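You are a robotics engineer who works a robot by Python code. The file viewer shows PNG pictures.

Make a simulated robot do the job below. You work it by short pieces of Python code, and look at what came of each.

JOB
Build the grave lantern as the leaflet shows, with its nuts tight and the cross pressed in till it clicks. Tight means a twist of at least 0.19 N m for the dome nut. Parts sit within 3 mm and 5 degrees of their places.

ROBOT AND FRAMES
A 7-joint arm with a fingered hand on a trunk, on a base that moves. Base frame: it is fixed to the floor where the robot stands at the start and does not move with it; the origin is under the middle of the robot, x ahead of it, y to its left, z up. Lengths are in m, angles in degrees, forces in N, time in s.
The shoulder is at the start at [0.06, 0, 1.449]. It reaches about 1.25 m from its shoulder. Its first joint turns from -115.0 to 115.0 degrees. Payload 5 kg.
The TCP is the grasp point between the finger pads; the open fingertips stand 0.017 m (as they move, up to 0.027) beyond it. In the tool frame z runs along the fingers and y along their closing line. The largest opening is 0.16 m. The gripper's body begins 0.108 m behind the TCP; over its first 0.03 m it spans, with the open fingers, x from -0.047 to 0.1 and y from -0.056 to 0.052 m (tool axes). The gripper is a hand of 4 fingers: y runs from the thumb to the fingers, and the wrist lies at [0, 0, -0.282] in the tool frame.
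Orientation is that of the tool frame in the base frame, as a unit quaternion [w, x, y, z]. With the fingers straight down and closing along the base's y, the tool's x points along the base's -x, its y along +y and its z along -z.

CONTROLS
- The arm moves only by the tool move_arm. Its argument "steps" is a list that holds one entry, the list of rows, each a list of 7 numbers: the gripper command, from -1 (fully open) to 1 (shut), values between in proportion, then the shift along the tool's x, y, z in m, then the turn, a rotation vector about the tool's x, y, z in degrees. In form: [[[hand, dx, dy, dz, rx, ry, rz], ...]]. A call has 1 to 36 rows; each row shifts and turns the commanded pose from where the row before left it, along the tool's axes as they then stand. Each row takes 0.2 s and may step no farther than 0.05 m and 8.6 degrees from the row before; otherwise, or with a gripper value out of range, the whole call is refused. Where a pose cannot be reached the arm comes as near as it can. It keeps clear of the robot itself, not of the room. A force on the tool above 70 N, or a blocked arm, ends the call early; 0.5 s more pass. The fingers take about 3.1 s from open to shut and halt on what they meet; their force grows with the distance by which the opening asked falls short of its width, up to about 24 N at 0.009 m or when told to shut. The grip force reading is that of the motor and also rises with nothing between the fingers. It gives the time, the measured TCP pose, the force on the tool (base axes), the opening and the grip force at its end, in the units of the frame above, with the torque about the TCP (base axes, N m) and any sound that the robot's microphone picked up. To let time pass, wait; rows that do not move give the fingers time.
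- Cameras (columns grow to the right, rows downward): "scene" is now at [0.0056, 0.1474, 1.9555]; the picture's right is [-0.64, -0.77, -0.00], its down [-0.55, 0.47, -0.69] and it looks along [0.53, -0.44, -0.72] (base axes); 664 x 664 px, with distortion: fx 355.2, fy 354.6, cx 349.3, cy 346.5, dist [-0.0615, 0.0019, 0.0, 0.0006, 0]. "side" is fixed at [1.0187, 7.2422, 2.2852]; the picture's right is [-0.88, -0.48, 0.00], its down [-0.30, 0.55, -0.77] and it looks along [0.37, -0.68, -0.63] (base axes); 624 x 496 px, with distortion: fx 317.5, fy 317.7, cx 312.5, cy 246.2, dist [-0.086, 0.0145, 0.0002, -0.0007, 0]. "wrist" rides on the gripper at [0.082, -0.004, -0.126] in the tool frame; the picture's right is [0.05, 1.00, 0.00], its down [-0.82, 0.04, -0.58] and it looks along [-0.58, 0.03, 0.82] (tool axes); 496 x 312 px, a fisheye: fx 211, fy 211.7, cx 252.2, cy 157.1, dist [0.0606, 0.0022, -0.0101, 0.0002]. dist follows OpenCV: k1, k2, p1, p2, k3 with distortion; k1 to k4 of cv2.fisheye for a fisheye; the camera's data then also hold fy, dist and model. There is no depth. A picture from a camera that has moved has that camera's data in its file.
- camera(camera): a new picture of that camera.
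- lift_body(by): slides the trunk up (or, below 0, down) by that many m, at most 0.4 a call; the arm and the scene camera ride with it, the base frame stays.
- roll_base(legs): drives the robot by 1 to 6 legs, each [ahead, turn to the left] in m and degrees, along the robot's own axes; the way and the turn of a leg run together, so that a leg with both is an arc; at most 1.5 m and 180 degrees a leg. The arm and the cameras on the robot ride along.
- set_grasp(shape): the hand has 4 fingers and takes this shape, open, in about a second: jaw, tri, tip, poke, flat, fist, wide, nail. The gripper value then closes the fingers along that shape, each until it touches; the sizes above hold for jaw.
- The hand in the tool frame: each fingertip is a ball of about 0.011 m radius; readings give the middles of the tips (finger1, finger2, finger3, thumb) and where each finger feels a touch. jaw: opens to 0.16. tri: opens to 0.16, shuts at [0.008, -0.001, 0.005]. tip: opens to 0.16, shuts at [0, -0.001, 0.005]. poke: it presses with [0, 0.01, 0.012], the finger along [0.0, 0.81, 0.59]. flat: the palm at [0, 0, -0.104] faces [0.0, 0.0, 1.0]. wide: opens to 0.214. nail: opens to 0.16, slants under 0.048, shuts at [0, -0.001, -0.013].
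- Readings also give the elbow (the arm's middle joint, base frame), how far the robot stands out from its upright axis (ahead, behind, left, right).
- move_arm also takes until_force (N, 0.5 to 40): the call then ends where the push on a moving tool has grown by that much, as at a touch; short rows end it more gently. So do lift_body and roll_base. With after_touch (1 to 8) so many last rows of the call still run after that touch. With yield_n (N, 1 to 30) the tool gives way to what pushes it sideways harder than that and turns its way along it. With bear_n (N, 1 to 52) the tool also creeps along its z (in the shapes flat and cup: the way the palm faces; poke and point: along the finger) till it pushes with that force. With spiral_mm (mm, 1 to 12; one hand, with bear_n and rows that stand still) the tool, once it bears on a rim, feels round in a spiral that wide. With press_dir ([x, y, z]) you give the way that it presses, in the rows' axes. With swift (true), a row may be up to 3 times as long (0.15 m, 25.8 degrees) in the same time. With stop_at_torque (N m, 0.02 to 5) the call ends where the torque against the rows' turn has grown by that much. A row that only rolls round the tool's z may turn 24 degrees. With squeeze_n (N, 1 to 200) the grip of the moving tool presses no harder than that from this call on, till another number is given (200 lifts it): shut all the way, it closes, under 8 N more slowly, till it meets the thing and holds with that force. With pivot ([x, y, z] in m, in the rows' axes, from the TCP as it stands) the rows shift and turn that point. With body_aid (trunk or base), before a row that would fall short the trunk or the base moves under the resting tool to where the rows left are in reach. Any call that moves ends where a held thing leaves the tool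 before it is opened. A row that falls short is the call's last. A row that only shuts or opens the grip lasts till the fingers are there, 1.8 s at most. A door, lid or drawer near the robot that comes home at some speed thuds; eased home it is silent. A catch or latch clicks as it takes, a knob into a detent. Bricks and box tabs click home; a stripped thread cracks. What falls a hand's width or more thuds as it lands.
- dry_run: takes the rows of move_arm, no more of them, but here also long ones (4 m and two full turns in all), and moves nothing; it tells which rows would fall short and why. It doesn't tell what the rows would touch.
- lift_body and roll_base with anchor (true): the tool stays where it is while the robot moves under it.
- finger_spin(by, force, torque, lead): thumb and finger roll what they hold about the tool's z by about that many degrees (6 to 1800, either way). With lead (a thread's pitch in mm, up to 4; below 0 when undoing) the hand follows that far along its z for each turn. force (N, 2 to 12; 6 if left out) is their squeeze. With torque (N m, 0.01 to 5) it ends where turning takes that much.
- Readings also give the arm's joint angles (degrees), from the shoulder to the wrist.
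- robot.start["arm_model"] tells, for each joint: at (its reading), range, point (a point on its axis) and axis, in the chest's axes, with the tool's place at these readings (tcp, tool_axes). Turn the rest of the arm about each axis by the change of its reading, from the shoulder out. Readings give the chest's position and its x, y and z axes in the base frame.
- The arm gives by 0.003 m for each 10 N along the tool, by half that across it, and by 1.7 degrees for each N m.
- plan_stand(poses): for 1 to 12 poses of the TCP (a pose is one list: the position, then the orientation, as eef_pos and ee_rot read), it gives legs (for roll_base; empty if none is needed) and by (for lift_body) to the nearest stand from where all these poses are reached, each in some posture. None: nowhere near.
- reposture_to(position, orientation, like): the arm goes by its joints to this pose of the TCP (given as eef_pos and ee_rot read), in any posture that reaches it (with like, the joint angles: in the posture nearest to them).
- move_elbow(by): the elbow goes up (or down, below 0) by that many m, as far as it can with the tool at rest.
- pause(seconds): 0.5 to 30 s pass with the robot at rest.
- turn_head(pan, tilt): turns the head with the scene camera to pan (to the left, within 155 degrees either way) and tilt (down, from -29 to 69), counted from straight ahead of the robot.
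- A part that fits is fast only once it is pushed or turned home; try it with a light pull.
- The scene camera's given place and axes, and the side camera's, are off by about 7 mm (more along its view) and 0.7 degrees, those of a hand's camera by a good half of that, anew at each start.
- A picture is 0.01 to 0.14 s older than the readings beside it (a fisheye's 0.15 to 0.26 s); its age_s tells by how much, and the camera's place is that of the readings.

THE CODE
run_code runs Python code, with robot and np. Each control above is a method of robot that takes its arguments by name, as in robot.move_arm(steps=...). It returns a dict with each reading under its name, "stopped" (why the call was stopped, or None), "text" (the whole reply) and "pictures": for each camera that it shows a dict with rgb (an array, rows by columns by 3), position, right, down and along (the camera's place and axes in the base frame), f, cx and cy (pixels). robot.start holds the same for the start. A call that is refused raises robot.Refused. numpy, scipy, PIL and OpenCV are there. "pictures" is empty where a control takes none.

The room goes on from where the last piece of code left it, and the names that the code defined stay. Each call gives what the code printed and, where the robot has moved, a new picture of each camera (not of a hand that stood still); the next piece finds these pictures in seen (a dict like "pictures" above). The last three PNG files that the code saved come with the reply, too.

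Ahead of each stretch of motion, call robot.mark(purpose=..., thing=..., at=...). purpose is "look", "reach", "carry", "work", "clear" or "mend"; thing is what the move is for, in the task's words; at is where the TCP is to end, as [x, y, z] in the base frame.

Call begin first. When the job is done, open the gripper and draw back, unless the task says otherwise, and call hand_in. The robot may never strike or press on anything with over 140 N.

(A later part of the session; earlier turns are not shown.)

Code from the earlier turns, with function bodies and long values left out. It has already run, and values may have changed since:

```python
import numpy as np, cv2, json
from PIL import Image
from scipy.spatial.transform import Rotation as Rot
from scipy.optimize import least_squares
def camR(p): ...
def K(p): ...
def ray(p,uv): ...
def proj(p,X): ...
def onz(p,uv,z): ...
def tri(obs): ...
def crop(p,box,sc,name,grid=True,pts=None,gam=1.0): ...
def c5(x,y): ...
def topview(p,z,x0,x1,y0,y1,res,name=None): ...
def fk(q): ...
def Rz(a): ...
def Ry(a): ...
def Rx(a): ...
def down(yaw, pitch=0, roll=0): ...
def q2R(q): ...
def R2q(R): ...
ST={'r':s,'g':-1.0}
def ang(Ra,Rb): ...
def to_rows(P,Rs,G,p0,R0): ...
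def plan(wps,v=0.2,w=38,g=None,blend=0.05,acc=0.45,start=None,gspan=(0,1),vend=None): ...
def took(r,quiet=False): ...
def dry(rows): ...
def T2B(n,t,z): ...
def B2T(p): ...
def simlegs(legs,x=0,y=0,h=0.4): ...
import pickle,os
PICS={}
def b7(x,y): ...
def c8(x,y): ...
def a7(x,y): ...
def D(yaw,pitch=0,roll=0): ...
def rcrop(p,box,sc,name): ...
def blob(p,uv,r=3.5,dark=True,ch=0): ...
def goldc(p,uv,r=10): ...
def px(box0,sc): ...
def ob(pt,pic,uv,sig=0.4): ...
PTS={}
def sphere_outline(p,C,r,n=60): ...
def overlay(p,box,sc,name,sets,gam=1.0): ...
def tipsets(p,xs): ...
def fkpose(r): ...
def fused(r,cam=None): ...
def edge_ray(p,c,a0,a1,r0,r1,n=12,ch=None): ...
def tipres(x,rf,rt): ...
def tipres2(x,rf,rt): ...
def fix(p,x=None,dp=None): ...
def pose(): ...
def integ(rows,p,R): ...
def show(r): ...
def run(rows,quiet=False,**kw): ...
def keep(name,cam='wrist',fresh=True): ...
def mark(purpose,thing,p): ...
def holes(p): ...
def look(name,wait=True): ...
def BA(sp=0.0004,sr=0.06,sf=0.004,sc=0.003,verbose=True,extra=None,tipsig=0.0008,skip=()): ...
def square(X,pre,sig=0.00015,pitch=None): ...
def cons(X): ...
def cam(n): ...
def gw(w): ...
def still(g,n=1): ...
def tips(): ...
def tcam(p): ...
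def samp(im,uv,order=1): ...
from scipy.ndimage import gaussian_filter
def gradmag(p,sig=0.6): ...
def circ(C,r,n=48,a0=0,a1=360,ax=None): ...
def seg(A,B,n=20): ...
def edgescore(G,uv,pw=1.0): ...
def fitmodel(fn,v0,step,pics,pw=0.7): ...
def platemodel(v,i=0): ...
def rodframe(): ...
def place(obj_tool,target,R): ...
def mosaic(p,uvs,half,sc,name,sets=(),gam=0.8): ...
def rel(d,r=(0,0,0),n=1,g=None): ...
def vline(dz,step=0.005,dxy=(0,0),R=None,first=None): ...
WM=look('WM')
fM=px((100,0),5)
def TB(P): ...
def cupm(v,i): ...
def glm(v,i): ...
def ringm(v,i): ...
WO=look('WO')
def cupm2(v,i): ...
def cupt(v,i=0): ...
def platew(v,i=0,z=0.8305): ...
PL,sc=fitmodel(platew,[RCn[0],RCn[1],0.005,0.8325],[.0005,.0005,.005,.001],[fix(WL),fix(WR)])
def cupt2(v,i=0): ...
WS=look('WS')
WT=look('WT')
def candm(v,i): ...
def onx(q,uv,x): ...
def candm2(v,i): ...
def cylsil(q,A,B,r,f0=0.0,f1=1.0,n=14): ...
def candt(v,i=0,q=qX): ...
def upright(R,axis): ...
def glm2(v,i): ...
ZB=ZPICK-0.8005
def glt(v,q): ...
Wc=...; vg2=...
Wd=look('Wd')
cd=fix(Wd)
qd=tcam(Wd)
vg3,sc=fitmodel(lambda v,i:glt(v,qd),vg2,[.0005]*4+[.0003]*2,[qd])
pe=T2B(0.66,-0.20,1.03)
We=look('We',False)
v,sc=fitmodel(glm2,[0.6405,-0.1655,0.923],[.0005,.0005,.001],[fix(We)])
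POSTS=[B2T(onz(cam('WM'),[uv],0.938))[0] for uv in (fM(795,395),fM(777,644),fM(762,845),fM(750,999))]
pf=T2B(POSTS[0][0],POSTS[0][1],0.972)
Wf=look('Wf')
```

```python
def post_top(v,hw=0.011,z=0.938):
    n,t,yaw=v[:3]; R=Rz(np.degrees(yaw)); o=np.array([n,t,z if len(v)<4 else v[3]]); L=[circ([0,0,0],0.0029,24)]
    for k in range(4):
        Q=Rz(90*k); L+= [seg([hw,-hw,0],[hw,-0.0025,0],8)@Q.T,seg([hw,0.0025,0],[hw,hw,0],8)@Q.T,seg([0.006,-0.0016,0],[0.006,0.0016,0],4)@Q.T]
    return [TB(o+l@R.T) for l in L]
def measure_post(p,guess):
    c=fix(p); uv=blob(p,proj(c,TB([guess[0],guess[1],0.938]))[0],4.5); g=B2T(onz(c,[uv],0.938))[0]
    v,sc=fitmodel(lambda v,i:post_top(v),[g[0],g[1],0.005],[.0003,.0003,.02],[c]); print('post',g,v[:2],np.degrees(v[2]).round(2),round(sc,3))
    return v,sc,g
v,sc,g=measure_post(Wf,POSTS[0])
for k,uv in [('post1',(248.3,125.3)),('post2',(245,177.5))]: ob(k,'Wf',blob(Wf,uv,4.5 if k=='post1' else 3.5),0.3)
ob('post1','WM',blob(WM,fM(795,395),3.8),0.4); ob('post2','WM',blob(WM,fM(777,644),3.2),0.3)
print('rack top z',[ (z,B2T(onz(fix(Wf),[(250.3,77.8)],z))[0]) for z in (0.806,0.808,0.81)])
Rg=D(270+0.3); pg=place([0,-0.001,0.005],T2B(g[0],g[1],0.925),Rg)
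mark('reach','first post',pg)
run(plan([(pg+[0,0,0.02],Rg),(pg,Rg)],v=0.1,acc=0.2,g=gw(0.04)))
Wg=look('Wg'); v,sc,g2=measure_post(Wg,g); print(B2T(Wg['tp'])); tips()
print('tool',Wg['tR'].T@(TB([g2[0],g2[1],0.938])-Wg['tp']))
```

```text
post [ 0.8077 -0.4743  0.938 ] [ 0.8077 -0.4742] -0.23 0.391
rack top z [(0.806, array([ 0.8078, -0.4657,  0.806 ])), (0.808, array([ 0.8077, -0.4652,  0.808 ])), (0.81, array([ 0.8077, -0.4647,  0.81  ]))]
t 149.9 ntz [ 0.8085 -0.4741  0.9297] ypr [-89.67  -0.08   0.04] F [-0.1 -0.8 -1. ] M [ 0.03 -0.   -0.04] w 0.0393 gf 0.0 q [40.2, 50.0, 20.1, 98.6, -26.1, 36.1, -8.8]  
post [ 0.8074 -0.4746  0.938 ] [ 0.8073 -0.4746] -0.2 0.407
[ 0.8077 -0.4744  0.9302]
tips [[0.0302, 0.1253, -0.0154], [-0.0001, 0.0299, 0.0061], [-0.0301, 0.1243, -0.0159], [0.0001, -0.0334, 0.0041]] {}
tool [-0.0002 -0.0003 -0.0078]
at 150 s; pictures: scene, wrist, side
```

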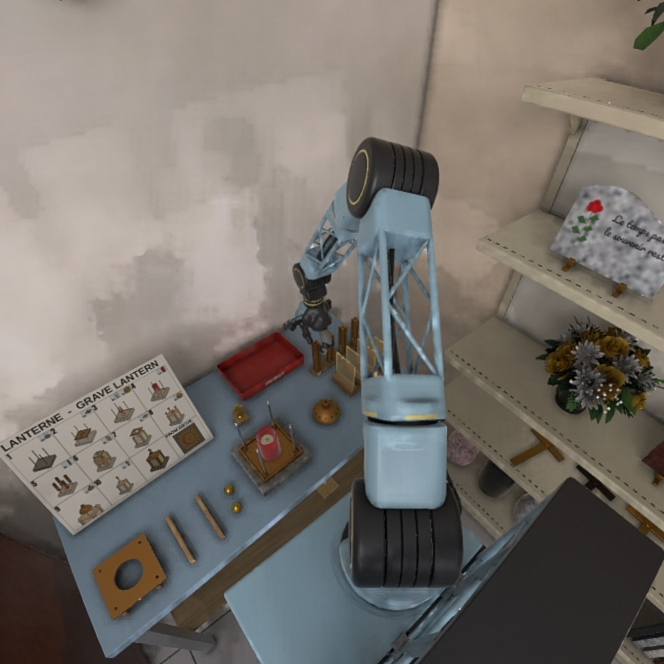

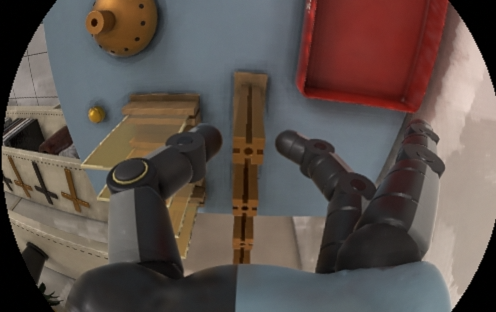

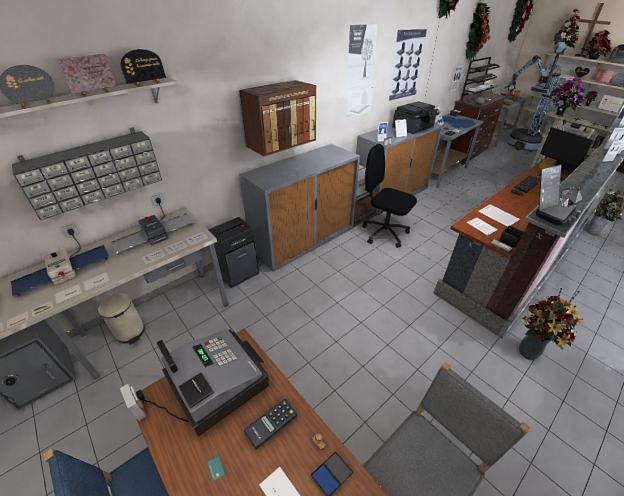

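```python
run(still(gw(0.005)),squeeze_n=16); tips(); ZPICK=pose()[0][2]
p0,R0=pose()
rod=B2T(PTS['rodBR']); ph=T2B(rod[0],rod[1]-0.02,1.125)
mark('carry','first post',ph)
if ST['r']['gripper_force']>5:
    run(plan([(p0+[0,0,0.175],None),(ph,D(270.3))],v=0.18,acc=0.3,blend=0.06))
Wh=look('Wh'); show(ST['r']); tips(); crop(Wh,(200,40,310,180),10,'a.png',gam=0.8)
crop(robot.camera(camera='scene')['pictures']['scene'],(220,290,350,450),7,'b.png',gam=0.8)
```

```text
t 151.8 ntz [ 0.8078 -0.4756  0.9284] ypr [-89.65  -0.16   0.13] F [-0.2 -0.4  0.5] M [0.   0.02 0.02] w 0.0189 gf 16.1 q [40.2, 50.0, 20.0, 98.6, -26.1, 36.0, -8.8]  
   | mean force: [-0.07, -0.22, 0.14]
   | touch: [-, [0.0001, 0.0099, 0.0045], -, [-0.0005, -0.0119, 0.0041]]
tips [[0.0295, 0.1128, -0.0059], [-0.0002, 0.0176, 0.0056], [-0.0299, 0.1127, -0.0058], [-0.0005, -0.0207, 0.0043]] {'touch': [None, [0.0001, 0.0099, 0.0045], None, [-0.0005, -0.0119, 0.0041]]}
t 155.6 ntz [ 0.6911 -0.2337  1.1277] ypr [-89.65  -0.02   0.16] F [-0.8  0.1 -0.4] M [0.   0.02 0.01] w 0.0182 gf 15.9 q [35.1, 17.7, 31.5, 125.8, -14.1, 39.7, 2.7]  
   | touch: [-, [0.0001, 0.0105, 0.0065], -, [0.0002, -0.0121, 0.0038]]
t 156.1 ntz [ 0.6908 -0.2338  1.1275] ypr [-89.66  -0.18   0.1 ] F [-0.3  0.9 -1.7] M [-0.01  0.02 -0.05] w 0.0182 gf 16.3 q [35.2, 17.7, 31.5, 125.8, -14.1, 39.8, 2.6]  
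   | mean force: [-0.12, 0.07, -1.57]
   | touch: [-, [-0.0009, 0.0096, 0.0055], -, [-0.0003, -0.0111, 0.0045]]
tips [[0.0301, 0.0953, 0.0047], [0.0002, 0.0162, 0.0068], [-0.0297, 0.0952, 0.0037], [-0.0005, -0.0207, 0.0043]] {'touch': [None, [-0.0009, 0.0096, 0.0055], None, [-0.0003, -0.0111, 0.0045]]}
at 156 s; pictures: scene, wrist, side, a.png, b.png
```

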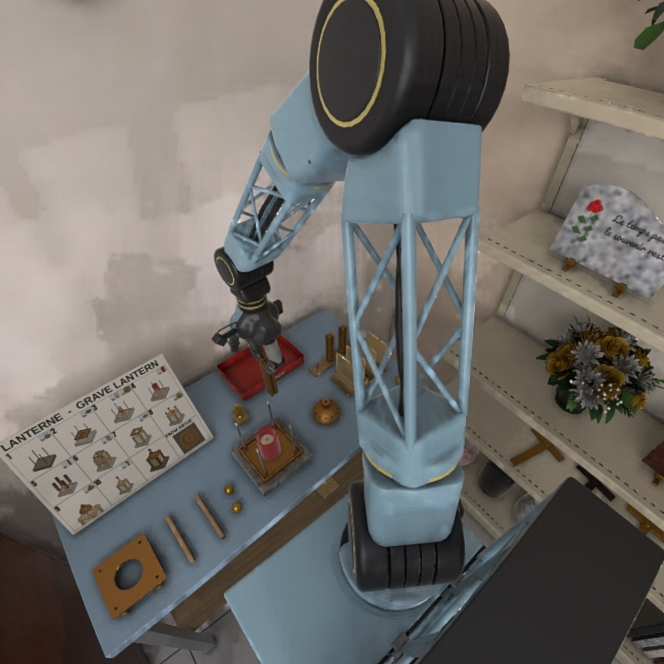

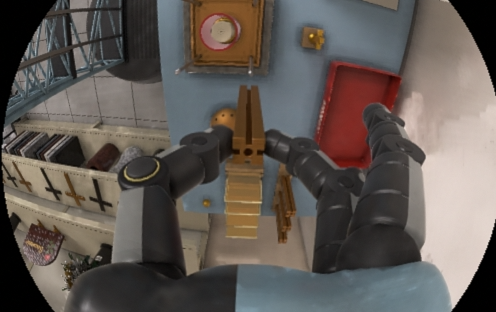

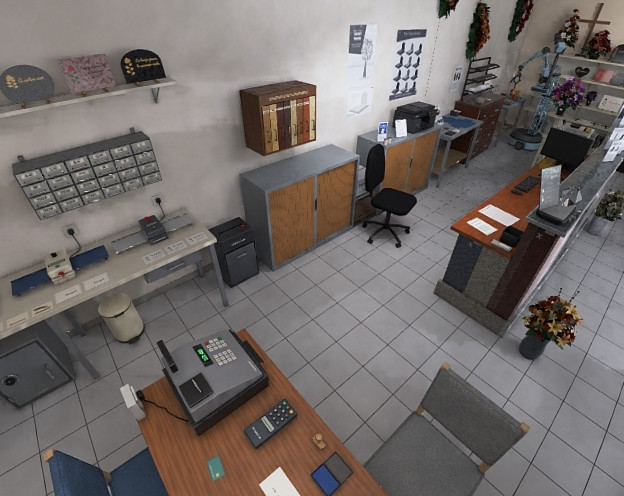

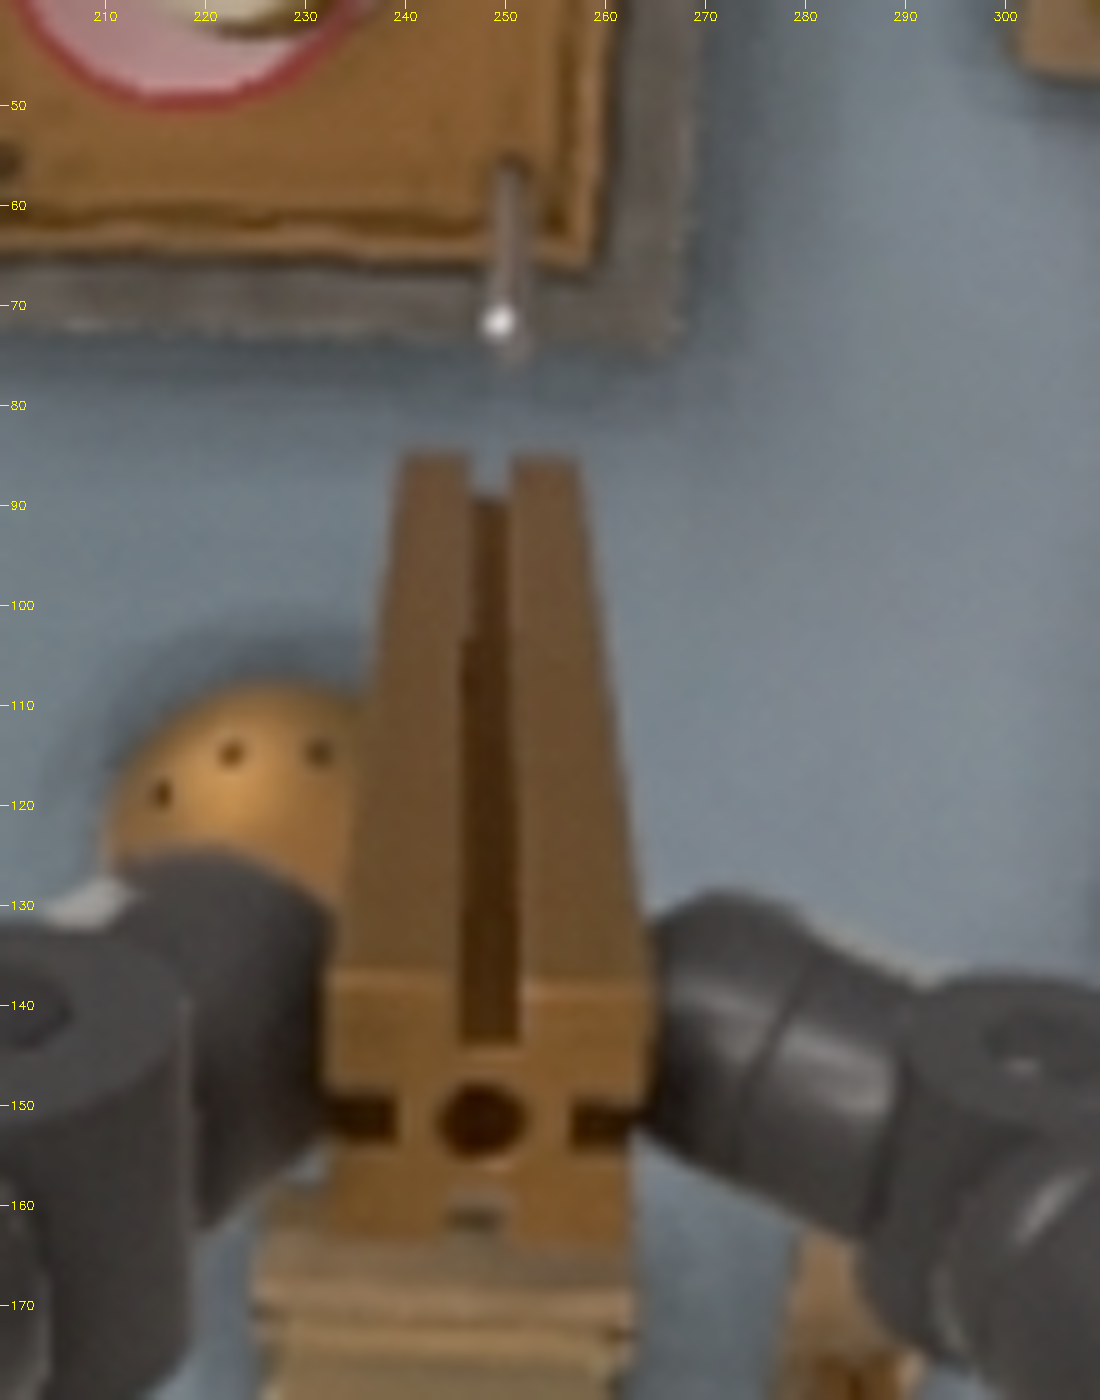

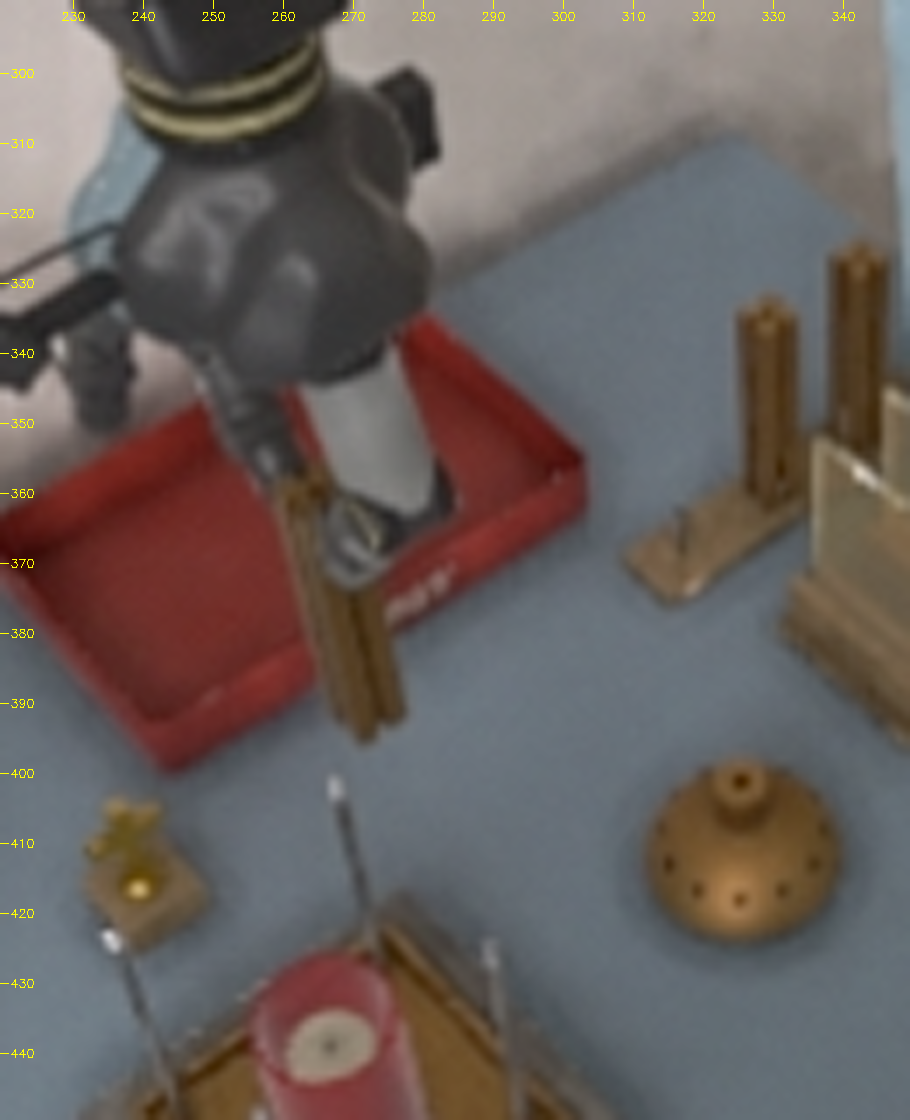

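```python
def gradmag(p,sig=0.6):
    a=p['rgb'].astype(float)/100.
    gx=np.stack([gaussian_filter(a[...,c],sig,order=(0,1)) for c in range(3)],-1); gy=np.stack([gaussian_filter(a[...,c],sig,order=(1,0)) for c in range(3)],-1)
    return gx,gy
def postt(v,zt,L=0.13):
    x,y,xb,yb,yaw,hw=v; A=np.array([x,y,zt]); B=np.array([xb,yb,zt+L]); ax=(B-A)/np.linalg.norm(B-A)
    R=Rot.align_vectors([ax],[[0,0,1]])[0].as_matrix()@Rz(np.degrees(yaw)); g=0.0022
    P=lambda o,a,b:o+R@np.array([a,b,0])
    return [circ(A,0.003,24,ax=R),seg(P(A,hw,-hw),P(A,hw,-g),8),seg(P(A,hw,g),P(A,hw,hw),8),seg(P(A,-hw,-hw),P(A,-hw,-g),8),seg(P(A,-hw,g),P(A,-hw,hw),8),
      seg(P(B,hw,-hw*.9),P(B,hw,-g*1.4),8),seg(P(B,hw,g*1.4),P(B,hw,hw*.9),8),
      seg(P(B,hw,-hw),P(A*.5+B*.5,hw,-hw),16),seg(P(B,hw,hw),P(A*.5+B*.5,hw,hw),16),seg(P(A*.5+B*.5,hw,-hw),P(A*.9+B*.1,hw,-hw),10),seg(P(A*.5+B*.5,hw,hw),P(A*.9+B*.1,hw,hw),10),
      seg(P(A,0.006,-0.0015),P(A,0.006,0.0015),4),seg(P(A,-0.0015,0.006),P(A,0.0015,0.006),4),seg(P(A,-0.0015,-0.006),P(A,0.0015,-0.006),4)]
def fit_post(p,zt,v0=None,name=None):
    q=tcam(p); g=onz(q,[blob(p,(247.7,151.5) if v0 is None else proj(q,[v0[0],v0[1],zt])[0],5.5)],zt)[0]; best=None
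    starts=[(g[0]+a,g[1]+b) for a in(-0.004,-0.002,0,0.002,0.004) for b in(-0.006,-0.004,-0.002,0,0.002,0.004,0.006)] if v0 is None else [tuple(v0[2:4])]
    G=gradmag(q); sc0=[np.mean([edgescore(G,proj(q,l),0.7) for l in postt([g[0],g[1],a,b,0,0.011],zt)[5:9]]) for a,b in starts]
    a,b=starts[int(np.argmax(sc0))]
    v,sc=fitmodel(lambda v,i:postt(v,zt),[g[0],g[1],a,b,0,0.011],[.0003,.0003,.0007,.0007,.015,.0002],[q])
    print('post in hand: top',(v[:2]*1e3).round(2),'bottom',(v[2:4]*1e3).round(2),'yaw',np.degrees(v[4]).round(2),'hw',round(v[5]*1e3,2),'sc',round(sc,3))
    if name: overlay(p,(220,55,280,170),11,name,[np.vstack([proj(q,l) for l in postt(v,zt)]),np.vstack([proj(fix(p),circ(PTS['rod'+k],.0025,16)) for k in('FL','BL','BR','FR')])],gam=0.8)
    return v,sc
ZT=0.9302-0.938
vp,sc=fit_post(Wh,ZT,None,'a.png')
def reg(p,guess=None):
    v,sc=fitmodel(lambda v,i:platew([v[0],v[1],PLREF[2],PLREF[3]])[2:],PLREF[:2],[.0007,.0007],[fix(p)]); return v-PLREF[:2],sc
PLREF,sc=fitmodel(lambda v,i:platew(v)[2:],PL,[.0005,.0005,.005,.001],[fix(PICS[n]) for n in('WL','WR','WV','WX','WS','WU','WY','Wb','Wc','Wd','We')]); print(PLREF,sc)
for n in('WL','WR','WV','WX','WS','WU','WY','Wb','Wc','Wd','We','Wh'): d,sc=reg(PICS[n]); print(n,(d*1e3).round(2),round(sc,2))
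rods=[PTS['rod'+k] for k in('FL','BL','BR','FR')]
overlay(WT,(20,200,90,270),10,'b.png',[np.vstack([proj(fix(WT),circ(rods[0]+[0,0,dz],r,24)) for dz,r in((0,.0025),(-0.01,.0025))])],gam=0.7)
overlay(WS,(20,190,90,260),10,'c.png',[np.vstack([proj(fix(WS),circ(rods[0]+[0,0,dz],r,24)) for dz,r in((0,.0025),(-0.01,.0025))])],gam=0.7)
```

```text
post in hand: top [-0.53 -0.44] bottom [-1.73 -2.16] yaw 0.41 hw 11.09 sc 0.342
[ 0.6405 -0.1653  0.0119  0.8335] 0.2857181846937456
WL [ 0.23 -0.09] 0.36
WR [ 0.39 -0.25] 0.31
WV [ 0.11 -0.06] 0.35
WX [-0.7   0.47] 0.34
WS [-0.02 -0.78] 0.26
WU [0.78 0.19] 0.24
WY [-0.67  0.02] 0.27
Wb [-0.11  0.37] 0.26
Wc [0.45 0.2 ] 0.24
Wd [-0.35  0.41] 0.25
We [ 0.28 -0.23] 0.38
Wh [-0.68  0.44] 0.28
at 156 s; pictures: a.png, b.png, c.png
```

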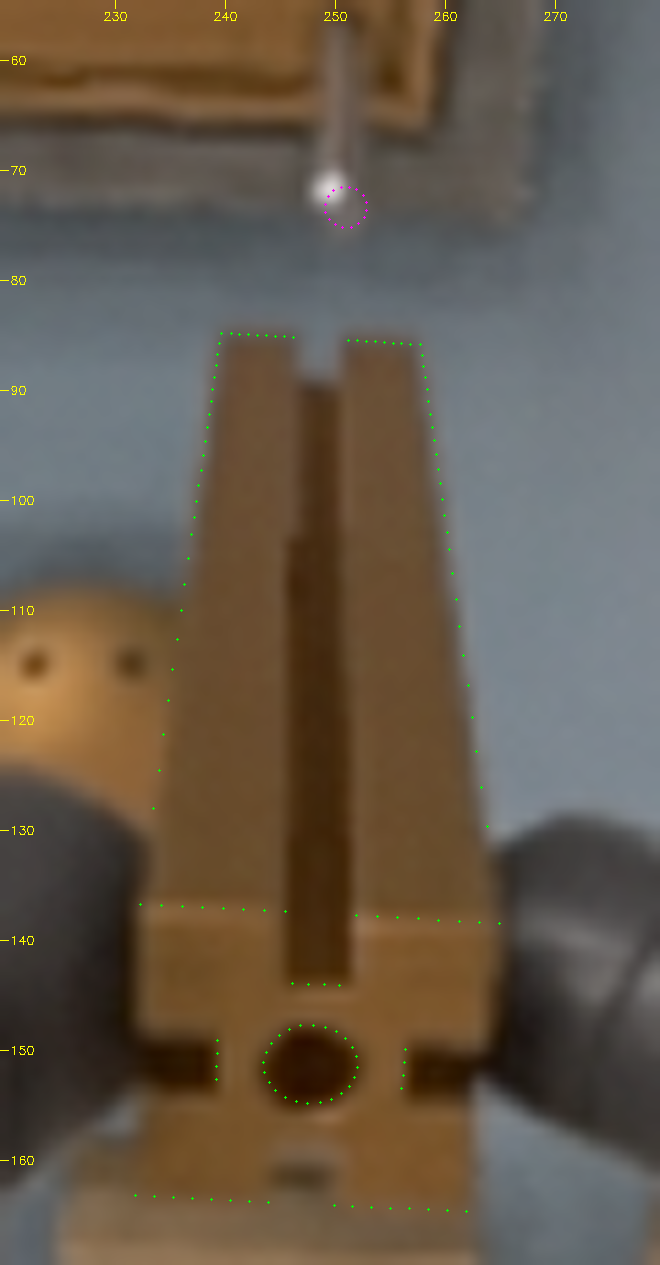

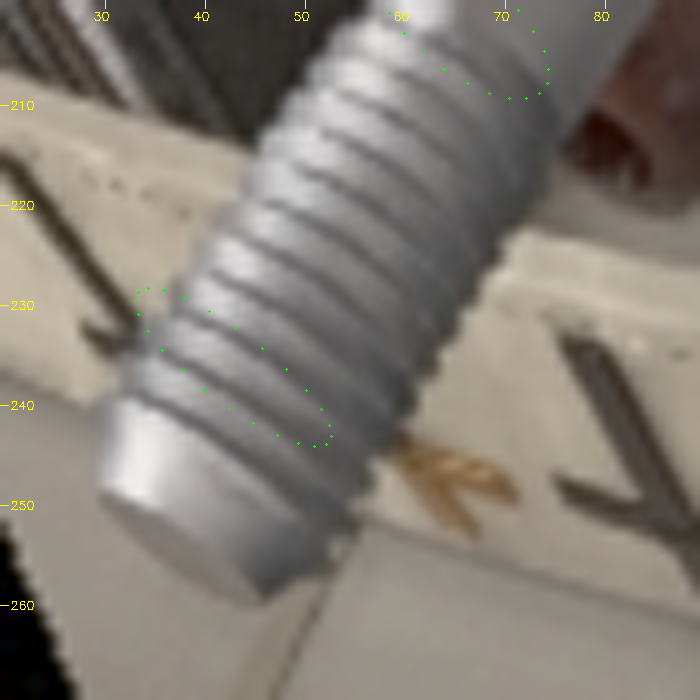

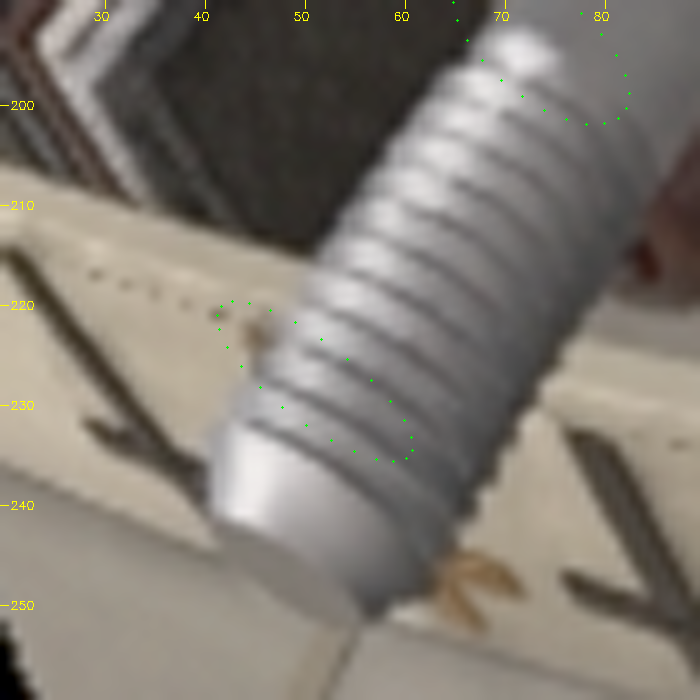

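```python
def tile(items,half,sc,name,gam=0.7):
    ims=[]
    for n,k,dz in items:
        p=PICS[n]; c=fix(p); X=PTS['rod'+k]+[0,0,dz]; u,v=proj(c,X)[0]; u=int(np.clip(round(u),half,496-half));v=int(np.clip(round(v),half,312-half))
        overlay(p,(u-half,v-half,u+half,v+half),sc,'_t.png',[proj(c,circ(X,.0018,16)),proj(c,circ(X-[0,0,.002],.0025,16))],gam=gam); a=np.array(Image.open('_t.png')); cv2.putText(a,'%s %s %d %d'%(n,k,u-half,v-half),(40,a.shape[0]-8),0,.5,(255,255,0),1); ims.append(a)
    os.remove('_t.png')
    while len(ims)%4: ims.append(0*ims[0])
    Image.fromarray(np.vstack([np.hstack(ims[i:i+4]) for i in range(0,len(ims),4)])).save(name)
tile([(n,k,0.003) for n,k in [('WS','FL'),('WT','FL'),('WS','BL'),('WT','BL'),('WY','BL'),('WY','BR'),('WZ','BL'),('WZ','BR'),('Wc','FL'),('Wc','BL'),('Wd','FL'),('Wd','BL'),('We','FL'),('We','BL'),('We','FR'),('We','BR')]],16,11,'a.png')
```

```text
at 156 s; pictures: a.png
```

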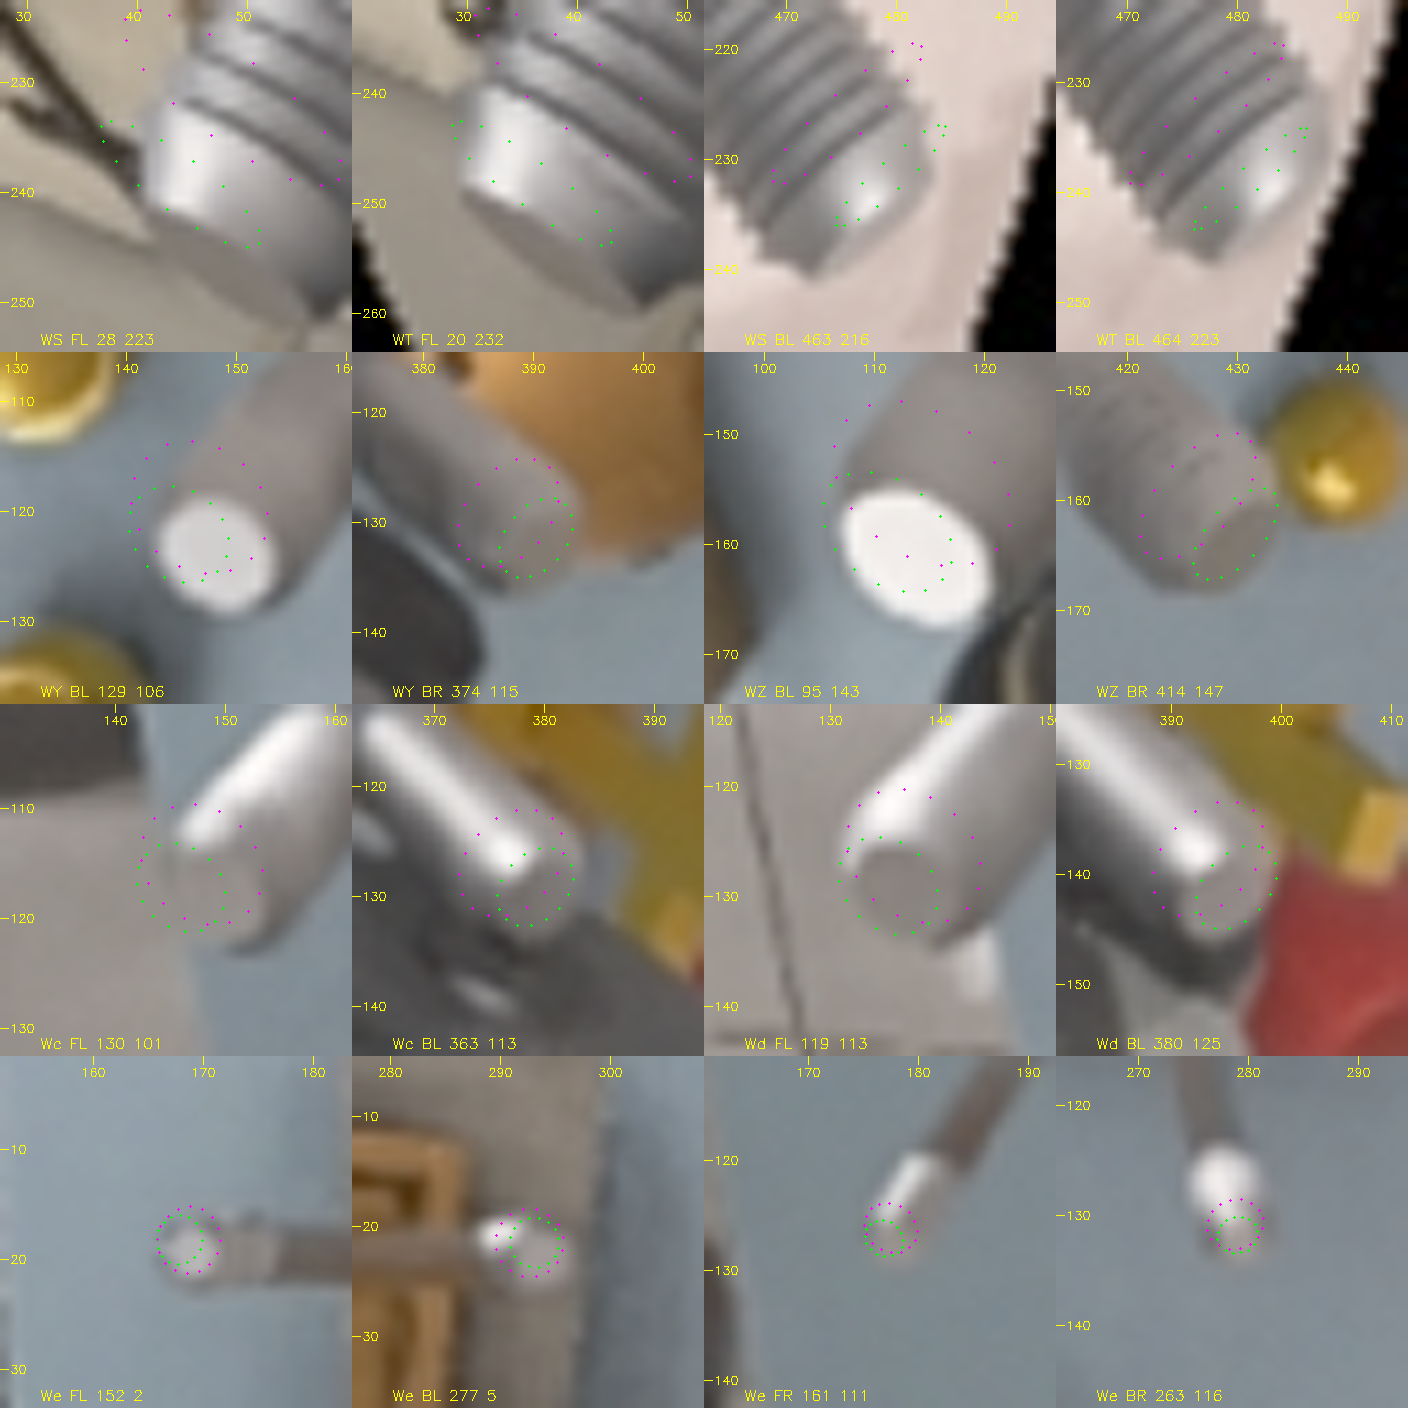

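```python
TIPO=[('WS','FL',(48.2,247.2)),('WT','FL',(37.5,254.2)),('WS','BL',(477.9,236.4)),('WT','BL',(483.6,242)),('WY','BL',(148.1,124)),('WY','BR',(389.7,132.6)),('WZ','BL',(113.9,161.1)),('WZ','BR',(430,164)),('Wc','FL',(148.3,117.9)),('Wc','BL',(379.6,130.3)),('Wd','FL',(136,129.4)),('Wd','BL',(395.1,142)),('We','FL',(168.8,19.1)),('We','BL',(293.4,22.3)),('We','FR',(177.1,127.2)),('We','BR',(279,132))]
REG={n:reg(PICS[n])[0] for n in {a[0] for a in TIPO}}
def regcam(p,d):
    q=dict(p); q['tp']=p['tp']-T2B(d[0],d[1],0); return fix(q)
SG={'FL':(-1,1),'BL':(1,1),'BR':(1,-1),'FR':(-1,-1)}
def tipat(v,k): return np.array([v[0],v[1],v[3]])+Rz(np.degrees(v[2]))@np.array([SG[k][0]*.05,SG[k][1]*.05,0])
def f(v):
    o=[]
    for n,k,uv in TIPO:
        c=regcam(PICS[n],REG[n]); d=ray(c,uv)[0]; w=TB(tipat(v,k))-c['position']; o+=list((w-d*(w@d))*1e3)
    return np.array(o)
so=least_squares(f,[0.6405,-0.165,0.005,0.983],x_scale=1e-3); TIPS=so.x; print(TIPS,np.degrees(TIPS[2])); print(B2T(f(TIPS).reshape(-1,3)).round(2))
for k in SG: print(k,tipat(TIPS,k),B2T(PTS['rod'+k]))
```

```text
[ 0.6409 -0.1656  0.0028  0.9831] 0.15984710513030786
[[-0.2   0.4  -0.42]
 [-0.05  0.31 -0.72]
 [-0.12 -0.07 -0.34]
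 [-0.12  0.06 -0.77]
 [ 0.34  0.56  0.09]
 [ 0.11 -0.48  0.42]
 [ 0.33  0.5   0.12]
 [-0.18  0.04  0.06]
 [-0.34 -0.02  0.18]
 [ 0.24  0.01  0.2 ]
 [-0.39  0.05  0.21]
 [ 0.19  0.05  0.16]
 [-0.37  0.06  0.14]
 [ 0.23 -0.3   0.03]
 [ 0.07 -0.57  0.27]
 [ 0.25 -0.61  0.36]]
FL [ 0.5907 -0.1157  0.9831] [ 0.5905 -0.1152  0.9799]
BL [ 0.6907 -0.1155  0.9831] [ 0.6905 -0.1147  0.9799]
BR [ 0.691  -0.2155  0.9831] [ 0.691  -0.2147  0.98  ]
FR [ 0.591  -0.2157  0.9831] [ 0.591  -0.2152  0.9799]
at 156 s; pictures: none, as the robot has not moved
```

```python
TIPS=np.array([0.6408,-0.1654,np.radians(0.3),0.9832]); LY=0.3
def post_pose(vp,k,z,L=0.13):
    A=np.array([vp[0],vp[1],ZT]); B=np.array([vp[2],vp[3],ZT+L])
    Rt=upright(D(270+LY+np.degrees(vp[4])),B-A); tp=tipat(TIPS,k); tp[2]=z
    return place(B,TB(tp),Rt),Rt
def post_err(p,vp,k,L=0.13):
    d,sc=reg(p); B=B2T(p['tp']+p['tR']@[vp[2],vp[3],ZT+L]); A=B2T(p['tp']+p['tR']@[vp[0],vp[1],ZT]); tp=tipat(TIPS,k)
    e=tp[:2]+d-B[:2]; print('reg',(d*1e3).round(2),round(sc,2),'bottom',B,'err mm',(e*1e3).round(2),'lean mm',((A-B)[:2]*1e3).round(2)); return e,B,A
pi_,Rt=post_pose(vp,'BR',0.9875)
mark('carry','first post',pi_)
run(plan([(pi_+[0,0,0.006],Rt),(pi_,Rt)],v=0.06,acc=0.1,blend=0.005))
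Wi=look('Wi'); vp,sc=fit_post(Wi,ZT,vp,'a.png'); e,B,A=post_err(Wi,vp,'BR')
```

```text
t 157.8 ntz [ 0.6916 -0.215   1.1101] ypr [-89.2   -0.54   0.62] F [ 0.5  0.6 -1.1] M [ 0.03 -0.02 -0.01] w 0.0182 gf 15.9 q [32.7, 19.1, 31.1, 126.9, -15.3, 37.2, 5.3]  
   | touch: [-, [0.0001, 0.0098, 0.0064], -, [0.0005, -0.012, 0.0038]]
post in hand: top [-0.55 -0.45] bottom [-2.1  -2.04] yaw 0.07 hw 11.12 sc 0.328
reg [-0.77 -0.55] 0.38 bottom [ 0.6903 -0.2163  0.9881] err mm [-0.01  0.61] lean mm [0.58 0.3 ]
at 158 s; pictures: scene, wrist, side, a.png
```

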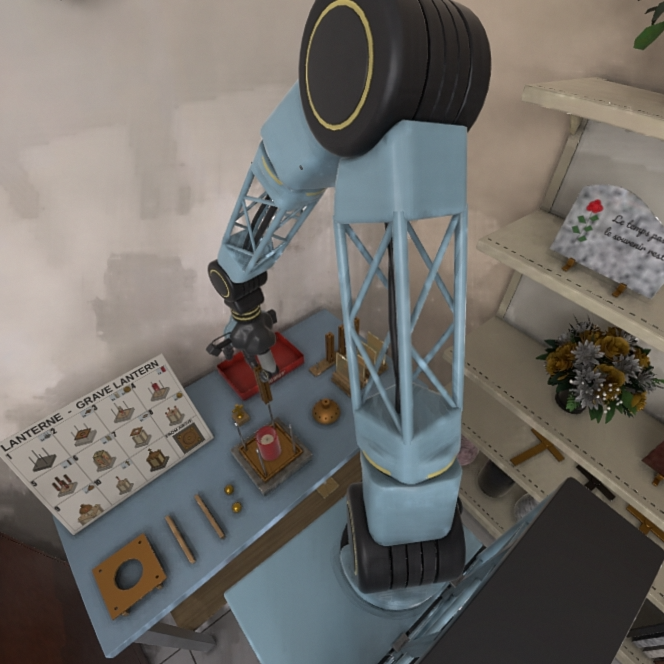

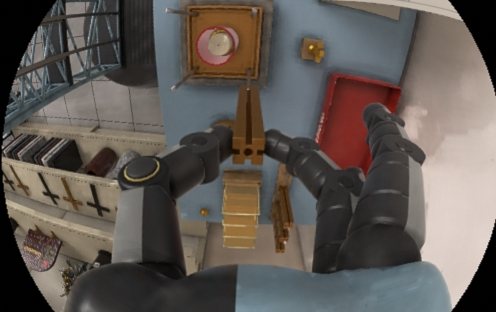

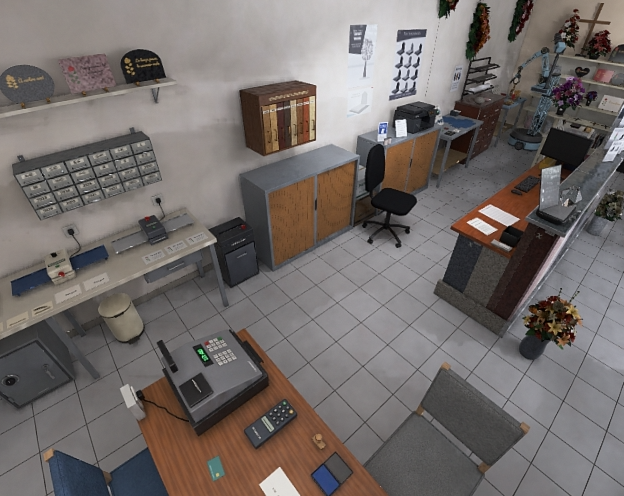

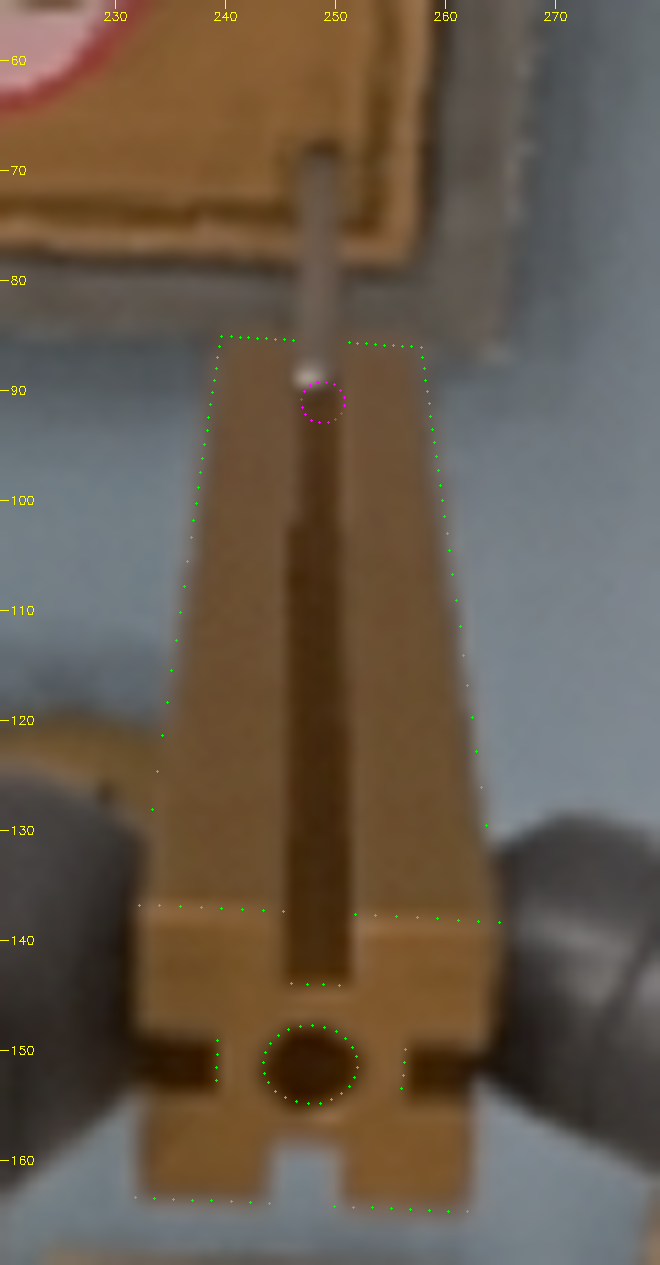

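```python
def vpath(dzs,dxy=(0,0),R=None,lean=(0,0)):
    p0,R0=pose(); z=np.cumsum(dzs); P=[];Rs=[]
    for i,a in enumerate(z):
        f=min(1,(i+1)/2)
        P.append(p0+np.array([0,0,-a])+T2B(dxy[0],dxy[1],0)*f+T2B(lean[0],lean[1],0)*a/z[-1])
        Rs.append(R0 if R is None else R0@Rot.from_rotvec(f*Rot.from_matrix(R0.T@R).as_rotvec()).as_matrix())
    return to_rows(P,Rs,[ST['g']]*len(z),p0,R0)
def post_down(e,B,A,thing):
    tot=B[2]-0.8335+0.003; p0,R0=pose()
    mark('carry',thing,p0+[0,0,-tot+0.003])
    first=[0.001,0.001,0.002,0.002,0.002,0.003,0.004]; rest=tot-sum(first)
    r=run(vpath(first+[rest/29]*29,dxy=e,lean=-(A-B)[:2]*0.7),until_force=3.5)
    p,R=pose(); zb=(p+R@[0,0,ZT+0.13])[2]; print('post bottom z',round(zb,4)); return zb
zb=post_down(e,B,A,'first post')
Wj=look('Wj'); show(ST['r']); crop(Wj,(190,40,320,180),8,'a.png',gam=0.8)
```

```text
t 166.0 ntz [ 0.6921 -0.2153  0.9607] ypr [-89.1   -0.49   0.52] F [-0.5 -1.1  0.1] M [-0.01 -0.03 -0.03] w 0.019 gf 16.2 q [21.2, 34.1, 18.0, 128.9, -28.3, 20.1, 16.8] STOP stopped in row 36: the force on the tool changed by as much as was asked; the commanded pose now lies on the row's line, as far along as the tool got
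   | touch: [-, [0.0007, 0.0098, 0.005], -, [0.003, -0.012, 0.003]]
   | stopped in row 36: the force on the tool changed by as much as was asked; the commanded pose now lies on the row's line, as far along as the tool got
post bottom z 0.8386
t 166.5 ntz [ 0.6917 -0.2148  0.9609] ypr [-89.1   -0.51   0.51] F [ 0.8 -0.9 -1.4] M [-0.04 -0.02  0.01] w 0.019 gf 16.1 q [21.1, 34.1, 18.0, 128.9, -28.3, 20.1, 16.8]  
   | mean force: [0.56, -0.29, -0.92]
   | touch: [-, [0.001, 0.0104, 0.0047], -, [0.004, -0.0117, 0.0033]]
at 167 s; pictures: scene, wrist, side, a.png
```

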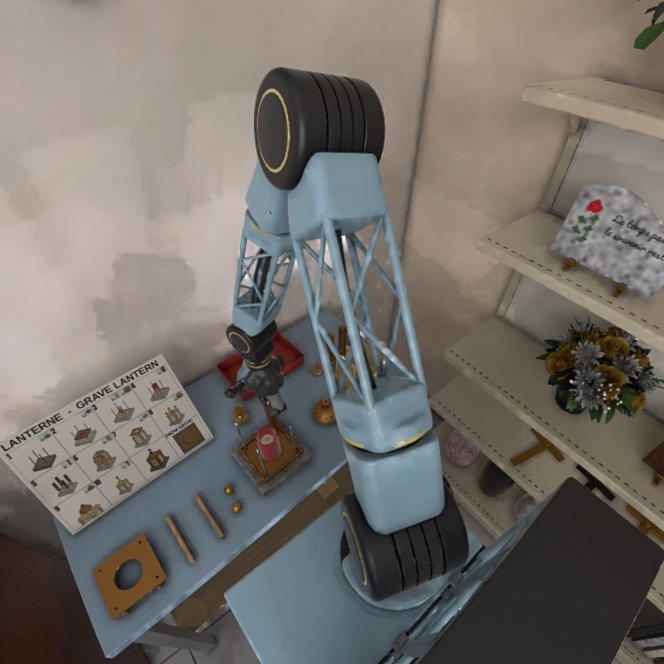

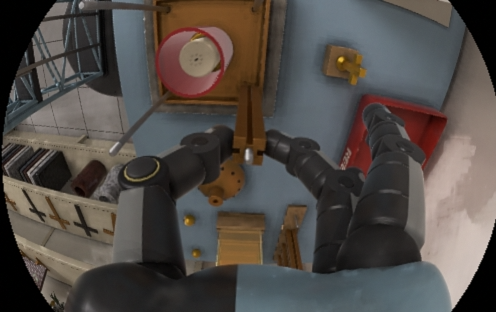

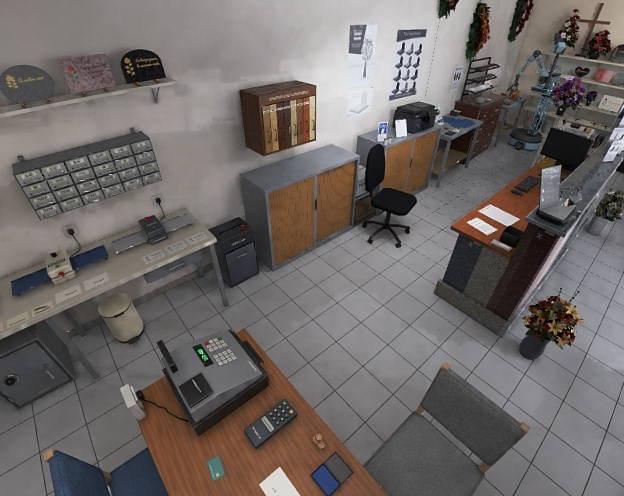

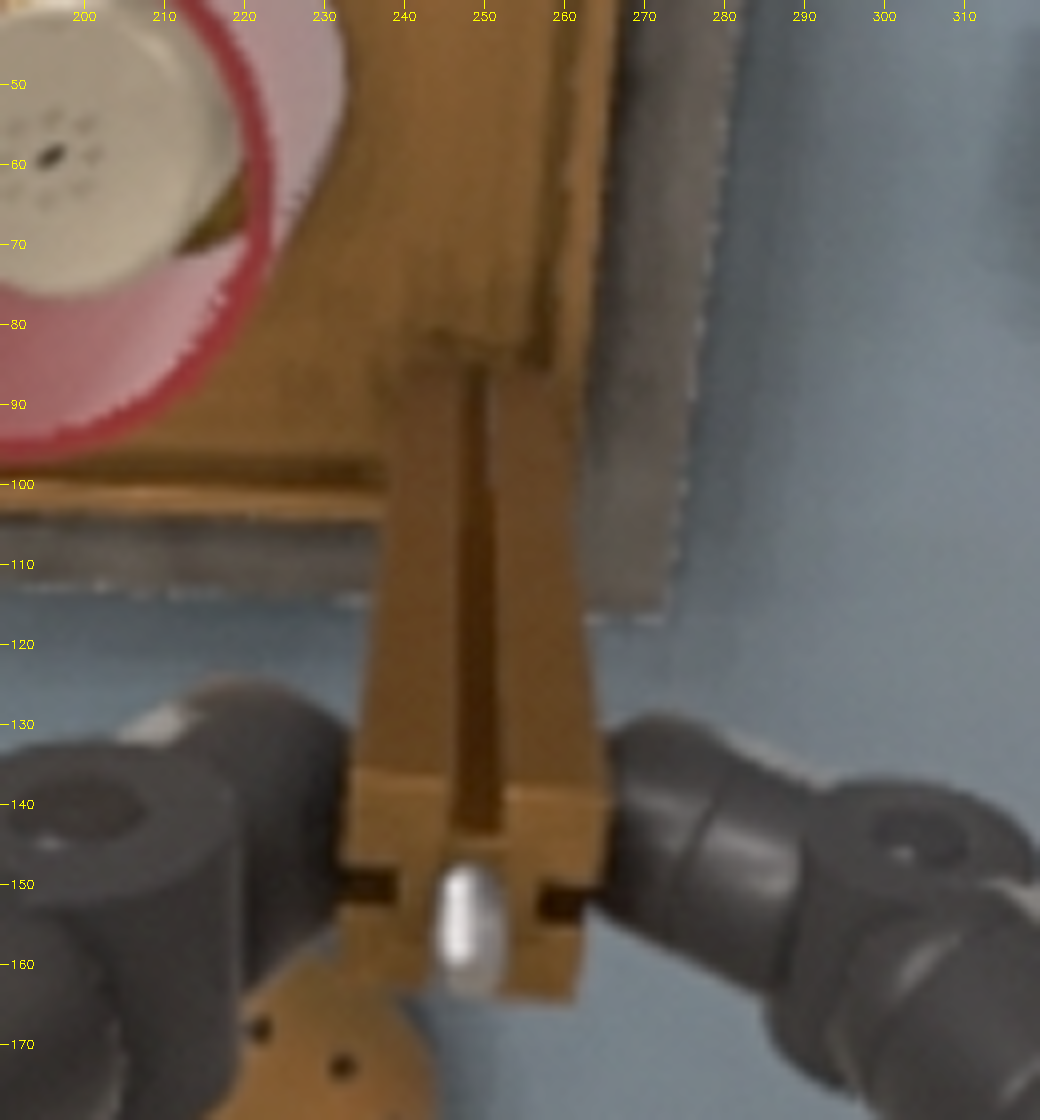

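```python
X,e_=tri([(cam('WM'),(270,44.5)),(fix(Wf),(265,67.3)),(fix(WO),(63.5,160)),(cam('WN'),(122,110.5))]); print('rack BL top',B2T(X),e_)
cj=fix(Wj); vj,sc=fit_post(Wj,ZT,None,None)
v,sc=fitmodel(lambda v,i:post_top(v)[1:],[0.6912,-0.2153,-0.05,0.9687],[.0004,.0004,.03,.001],[cj]); print(v,np.degrees(v[2]),sc)
d,sc=reg(Wj); print(d)
overlay(Wj,(220,65,285,175),12,'a.png',[np.vstack([proj(cj,l) for l in post_top(v)]),np.vstack([proj(cj,l) for l in platew([PLREF[0]+d[0],PLREF[1]+d[1],PLREF[2],PLREF[3]])]),np.vstack([proj(cj,l) for l in post_top([v[0],v[1],v[2],v[3]-0.13])])],gam=0.6)
crop(seen['scene'],(245,380,300,460),14,'b.png',gam=0.7)
```

```text
rack BL top [ 0.8265 -0.4501  0.8061] [array([-0.4, -0. ]), array([-0.4,  0.6]), array([-0.3, -1.1]), array([-0.4,  0.1])]
post in hand: top [-0.23 -5.55] bottom [ 2.75 -0.99] yaw 2.56 hw 11.68 sc 0.187
[ 0.6912 -0.2139 -0.0435  0.9711] -2.491013762501471 0.3353704908424541
[0.0007 0.0008]
at 167 s; pictures: a.png, b.png
```

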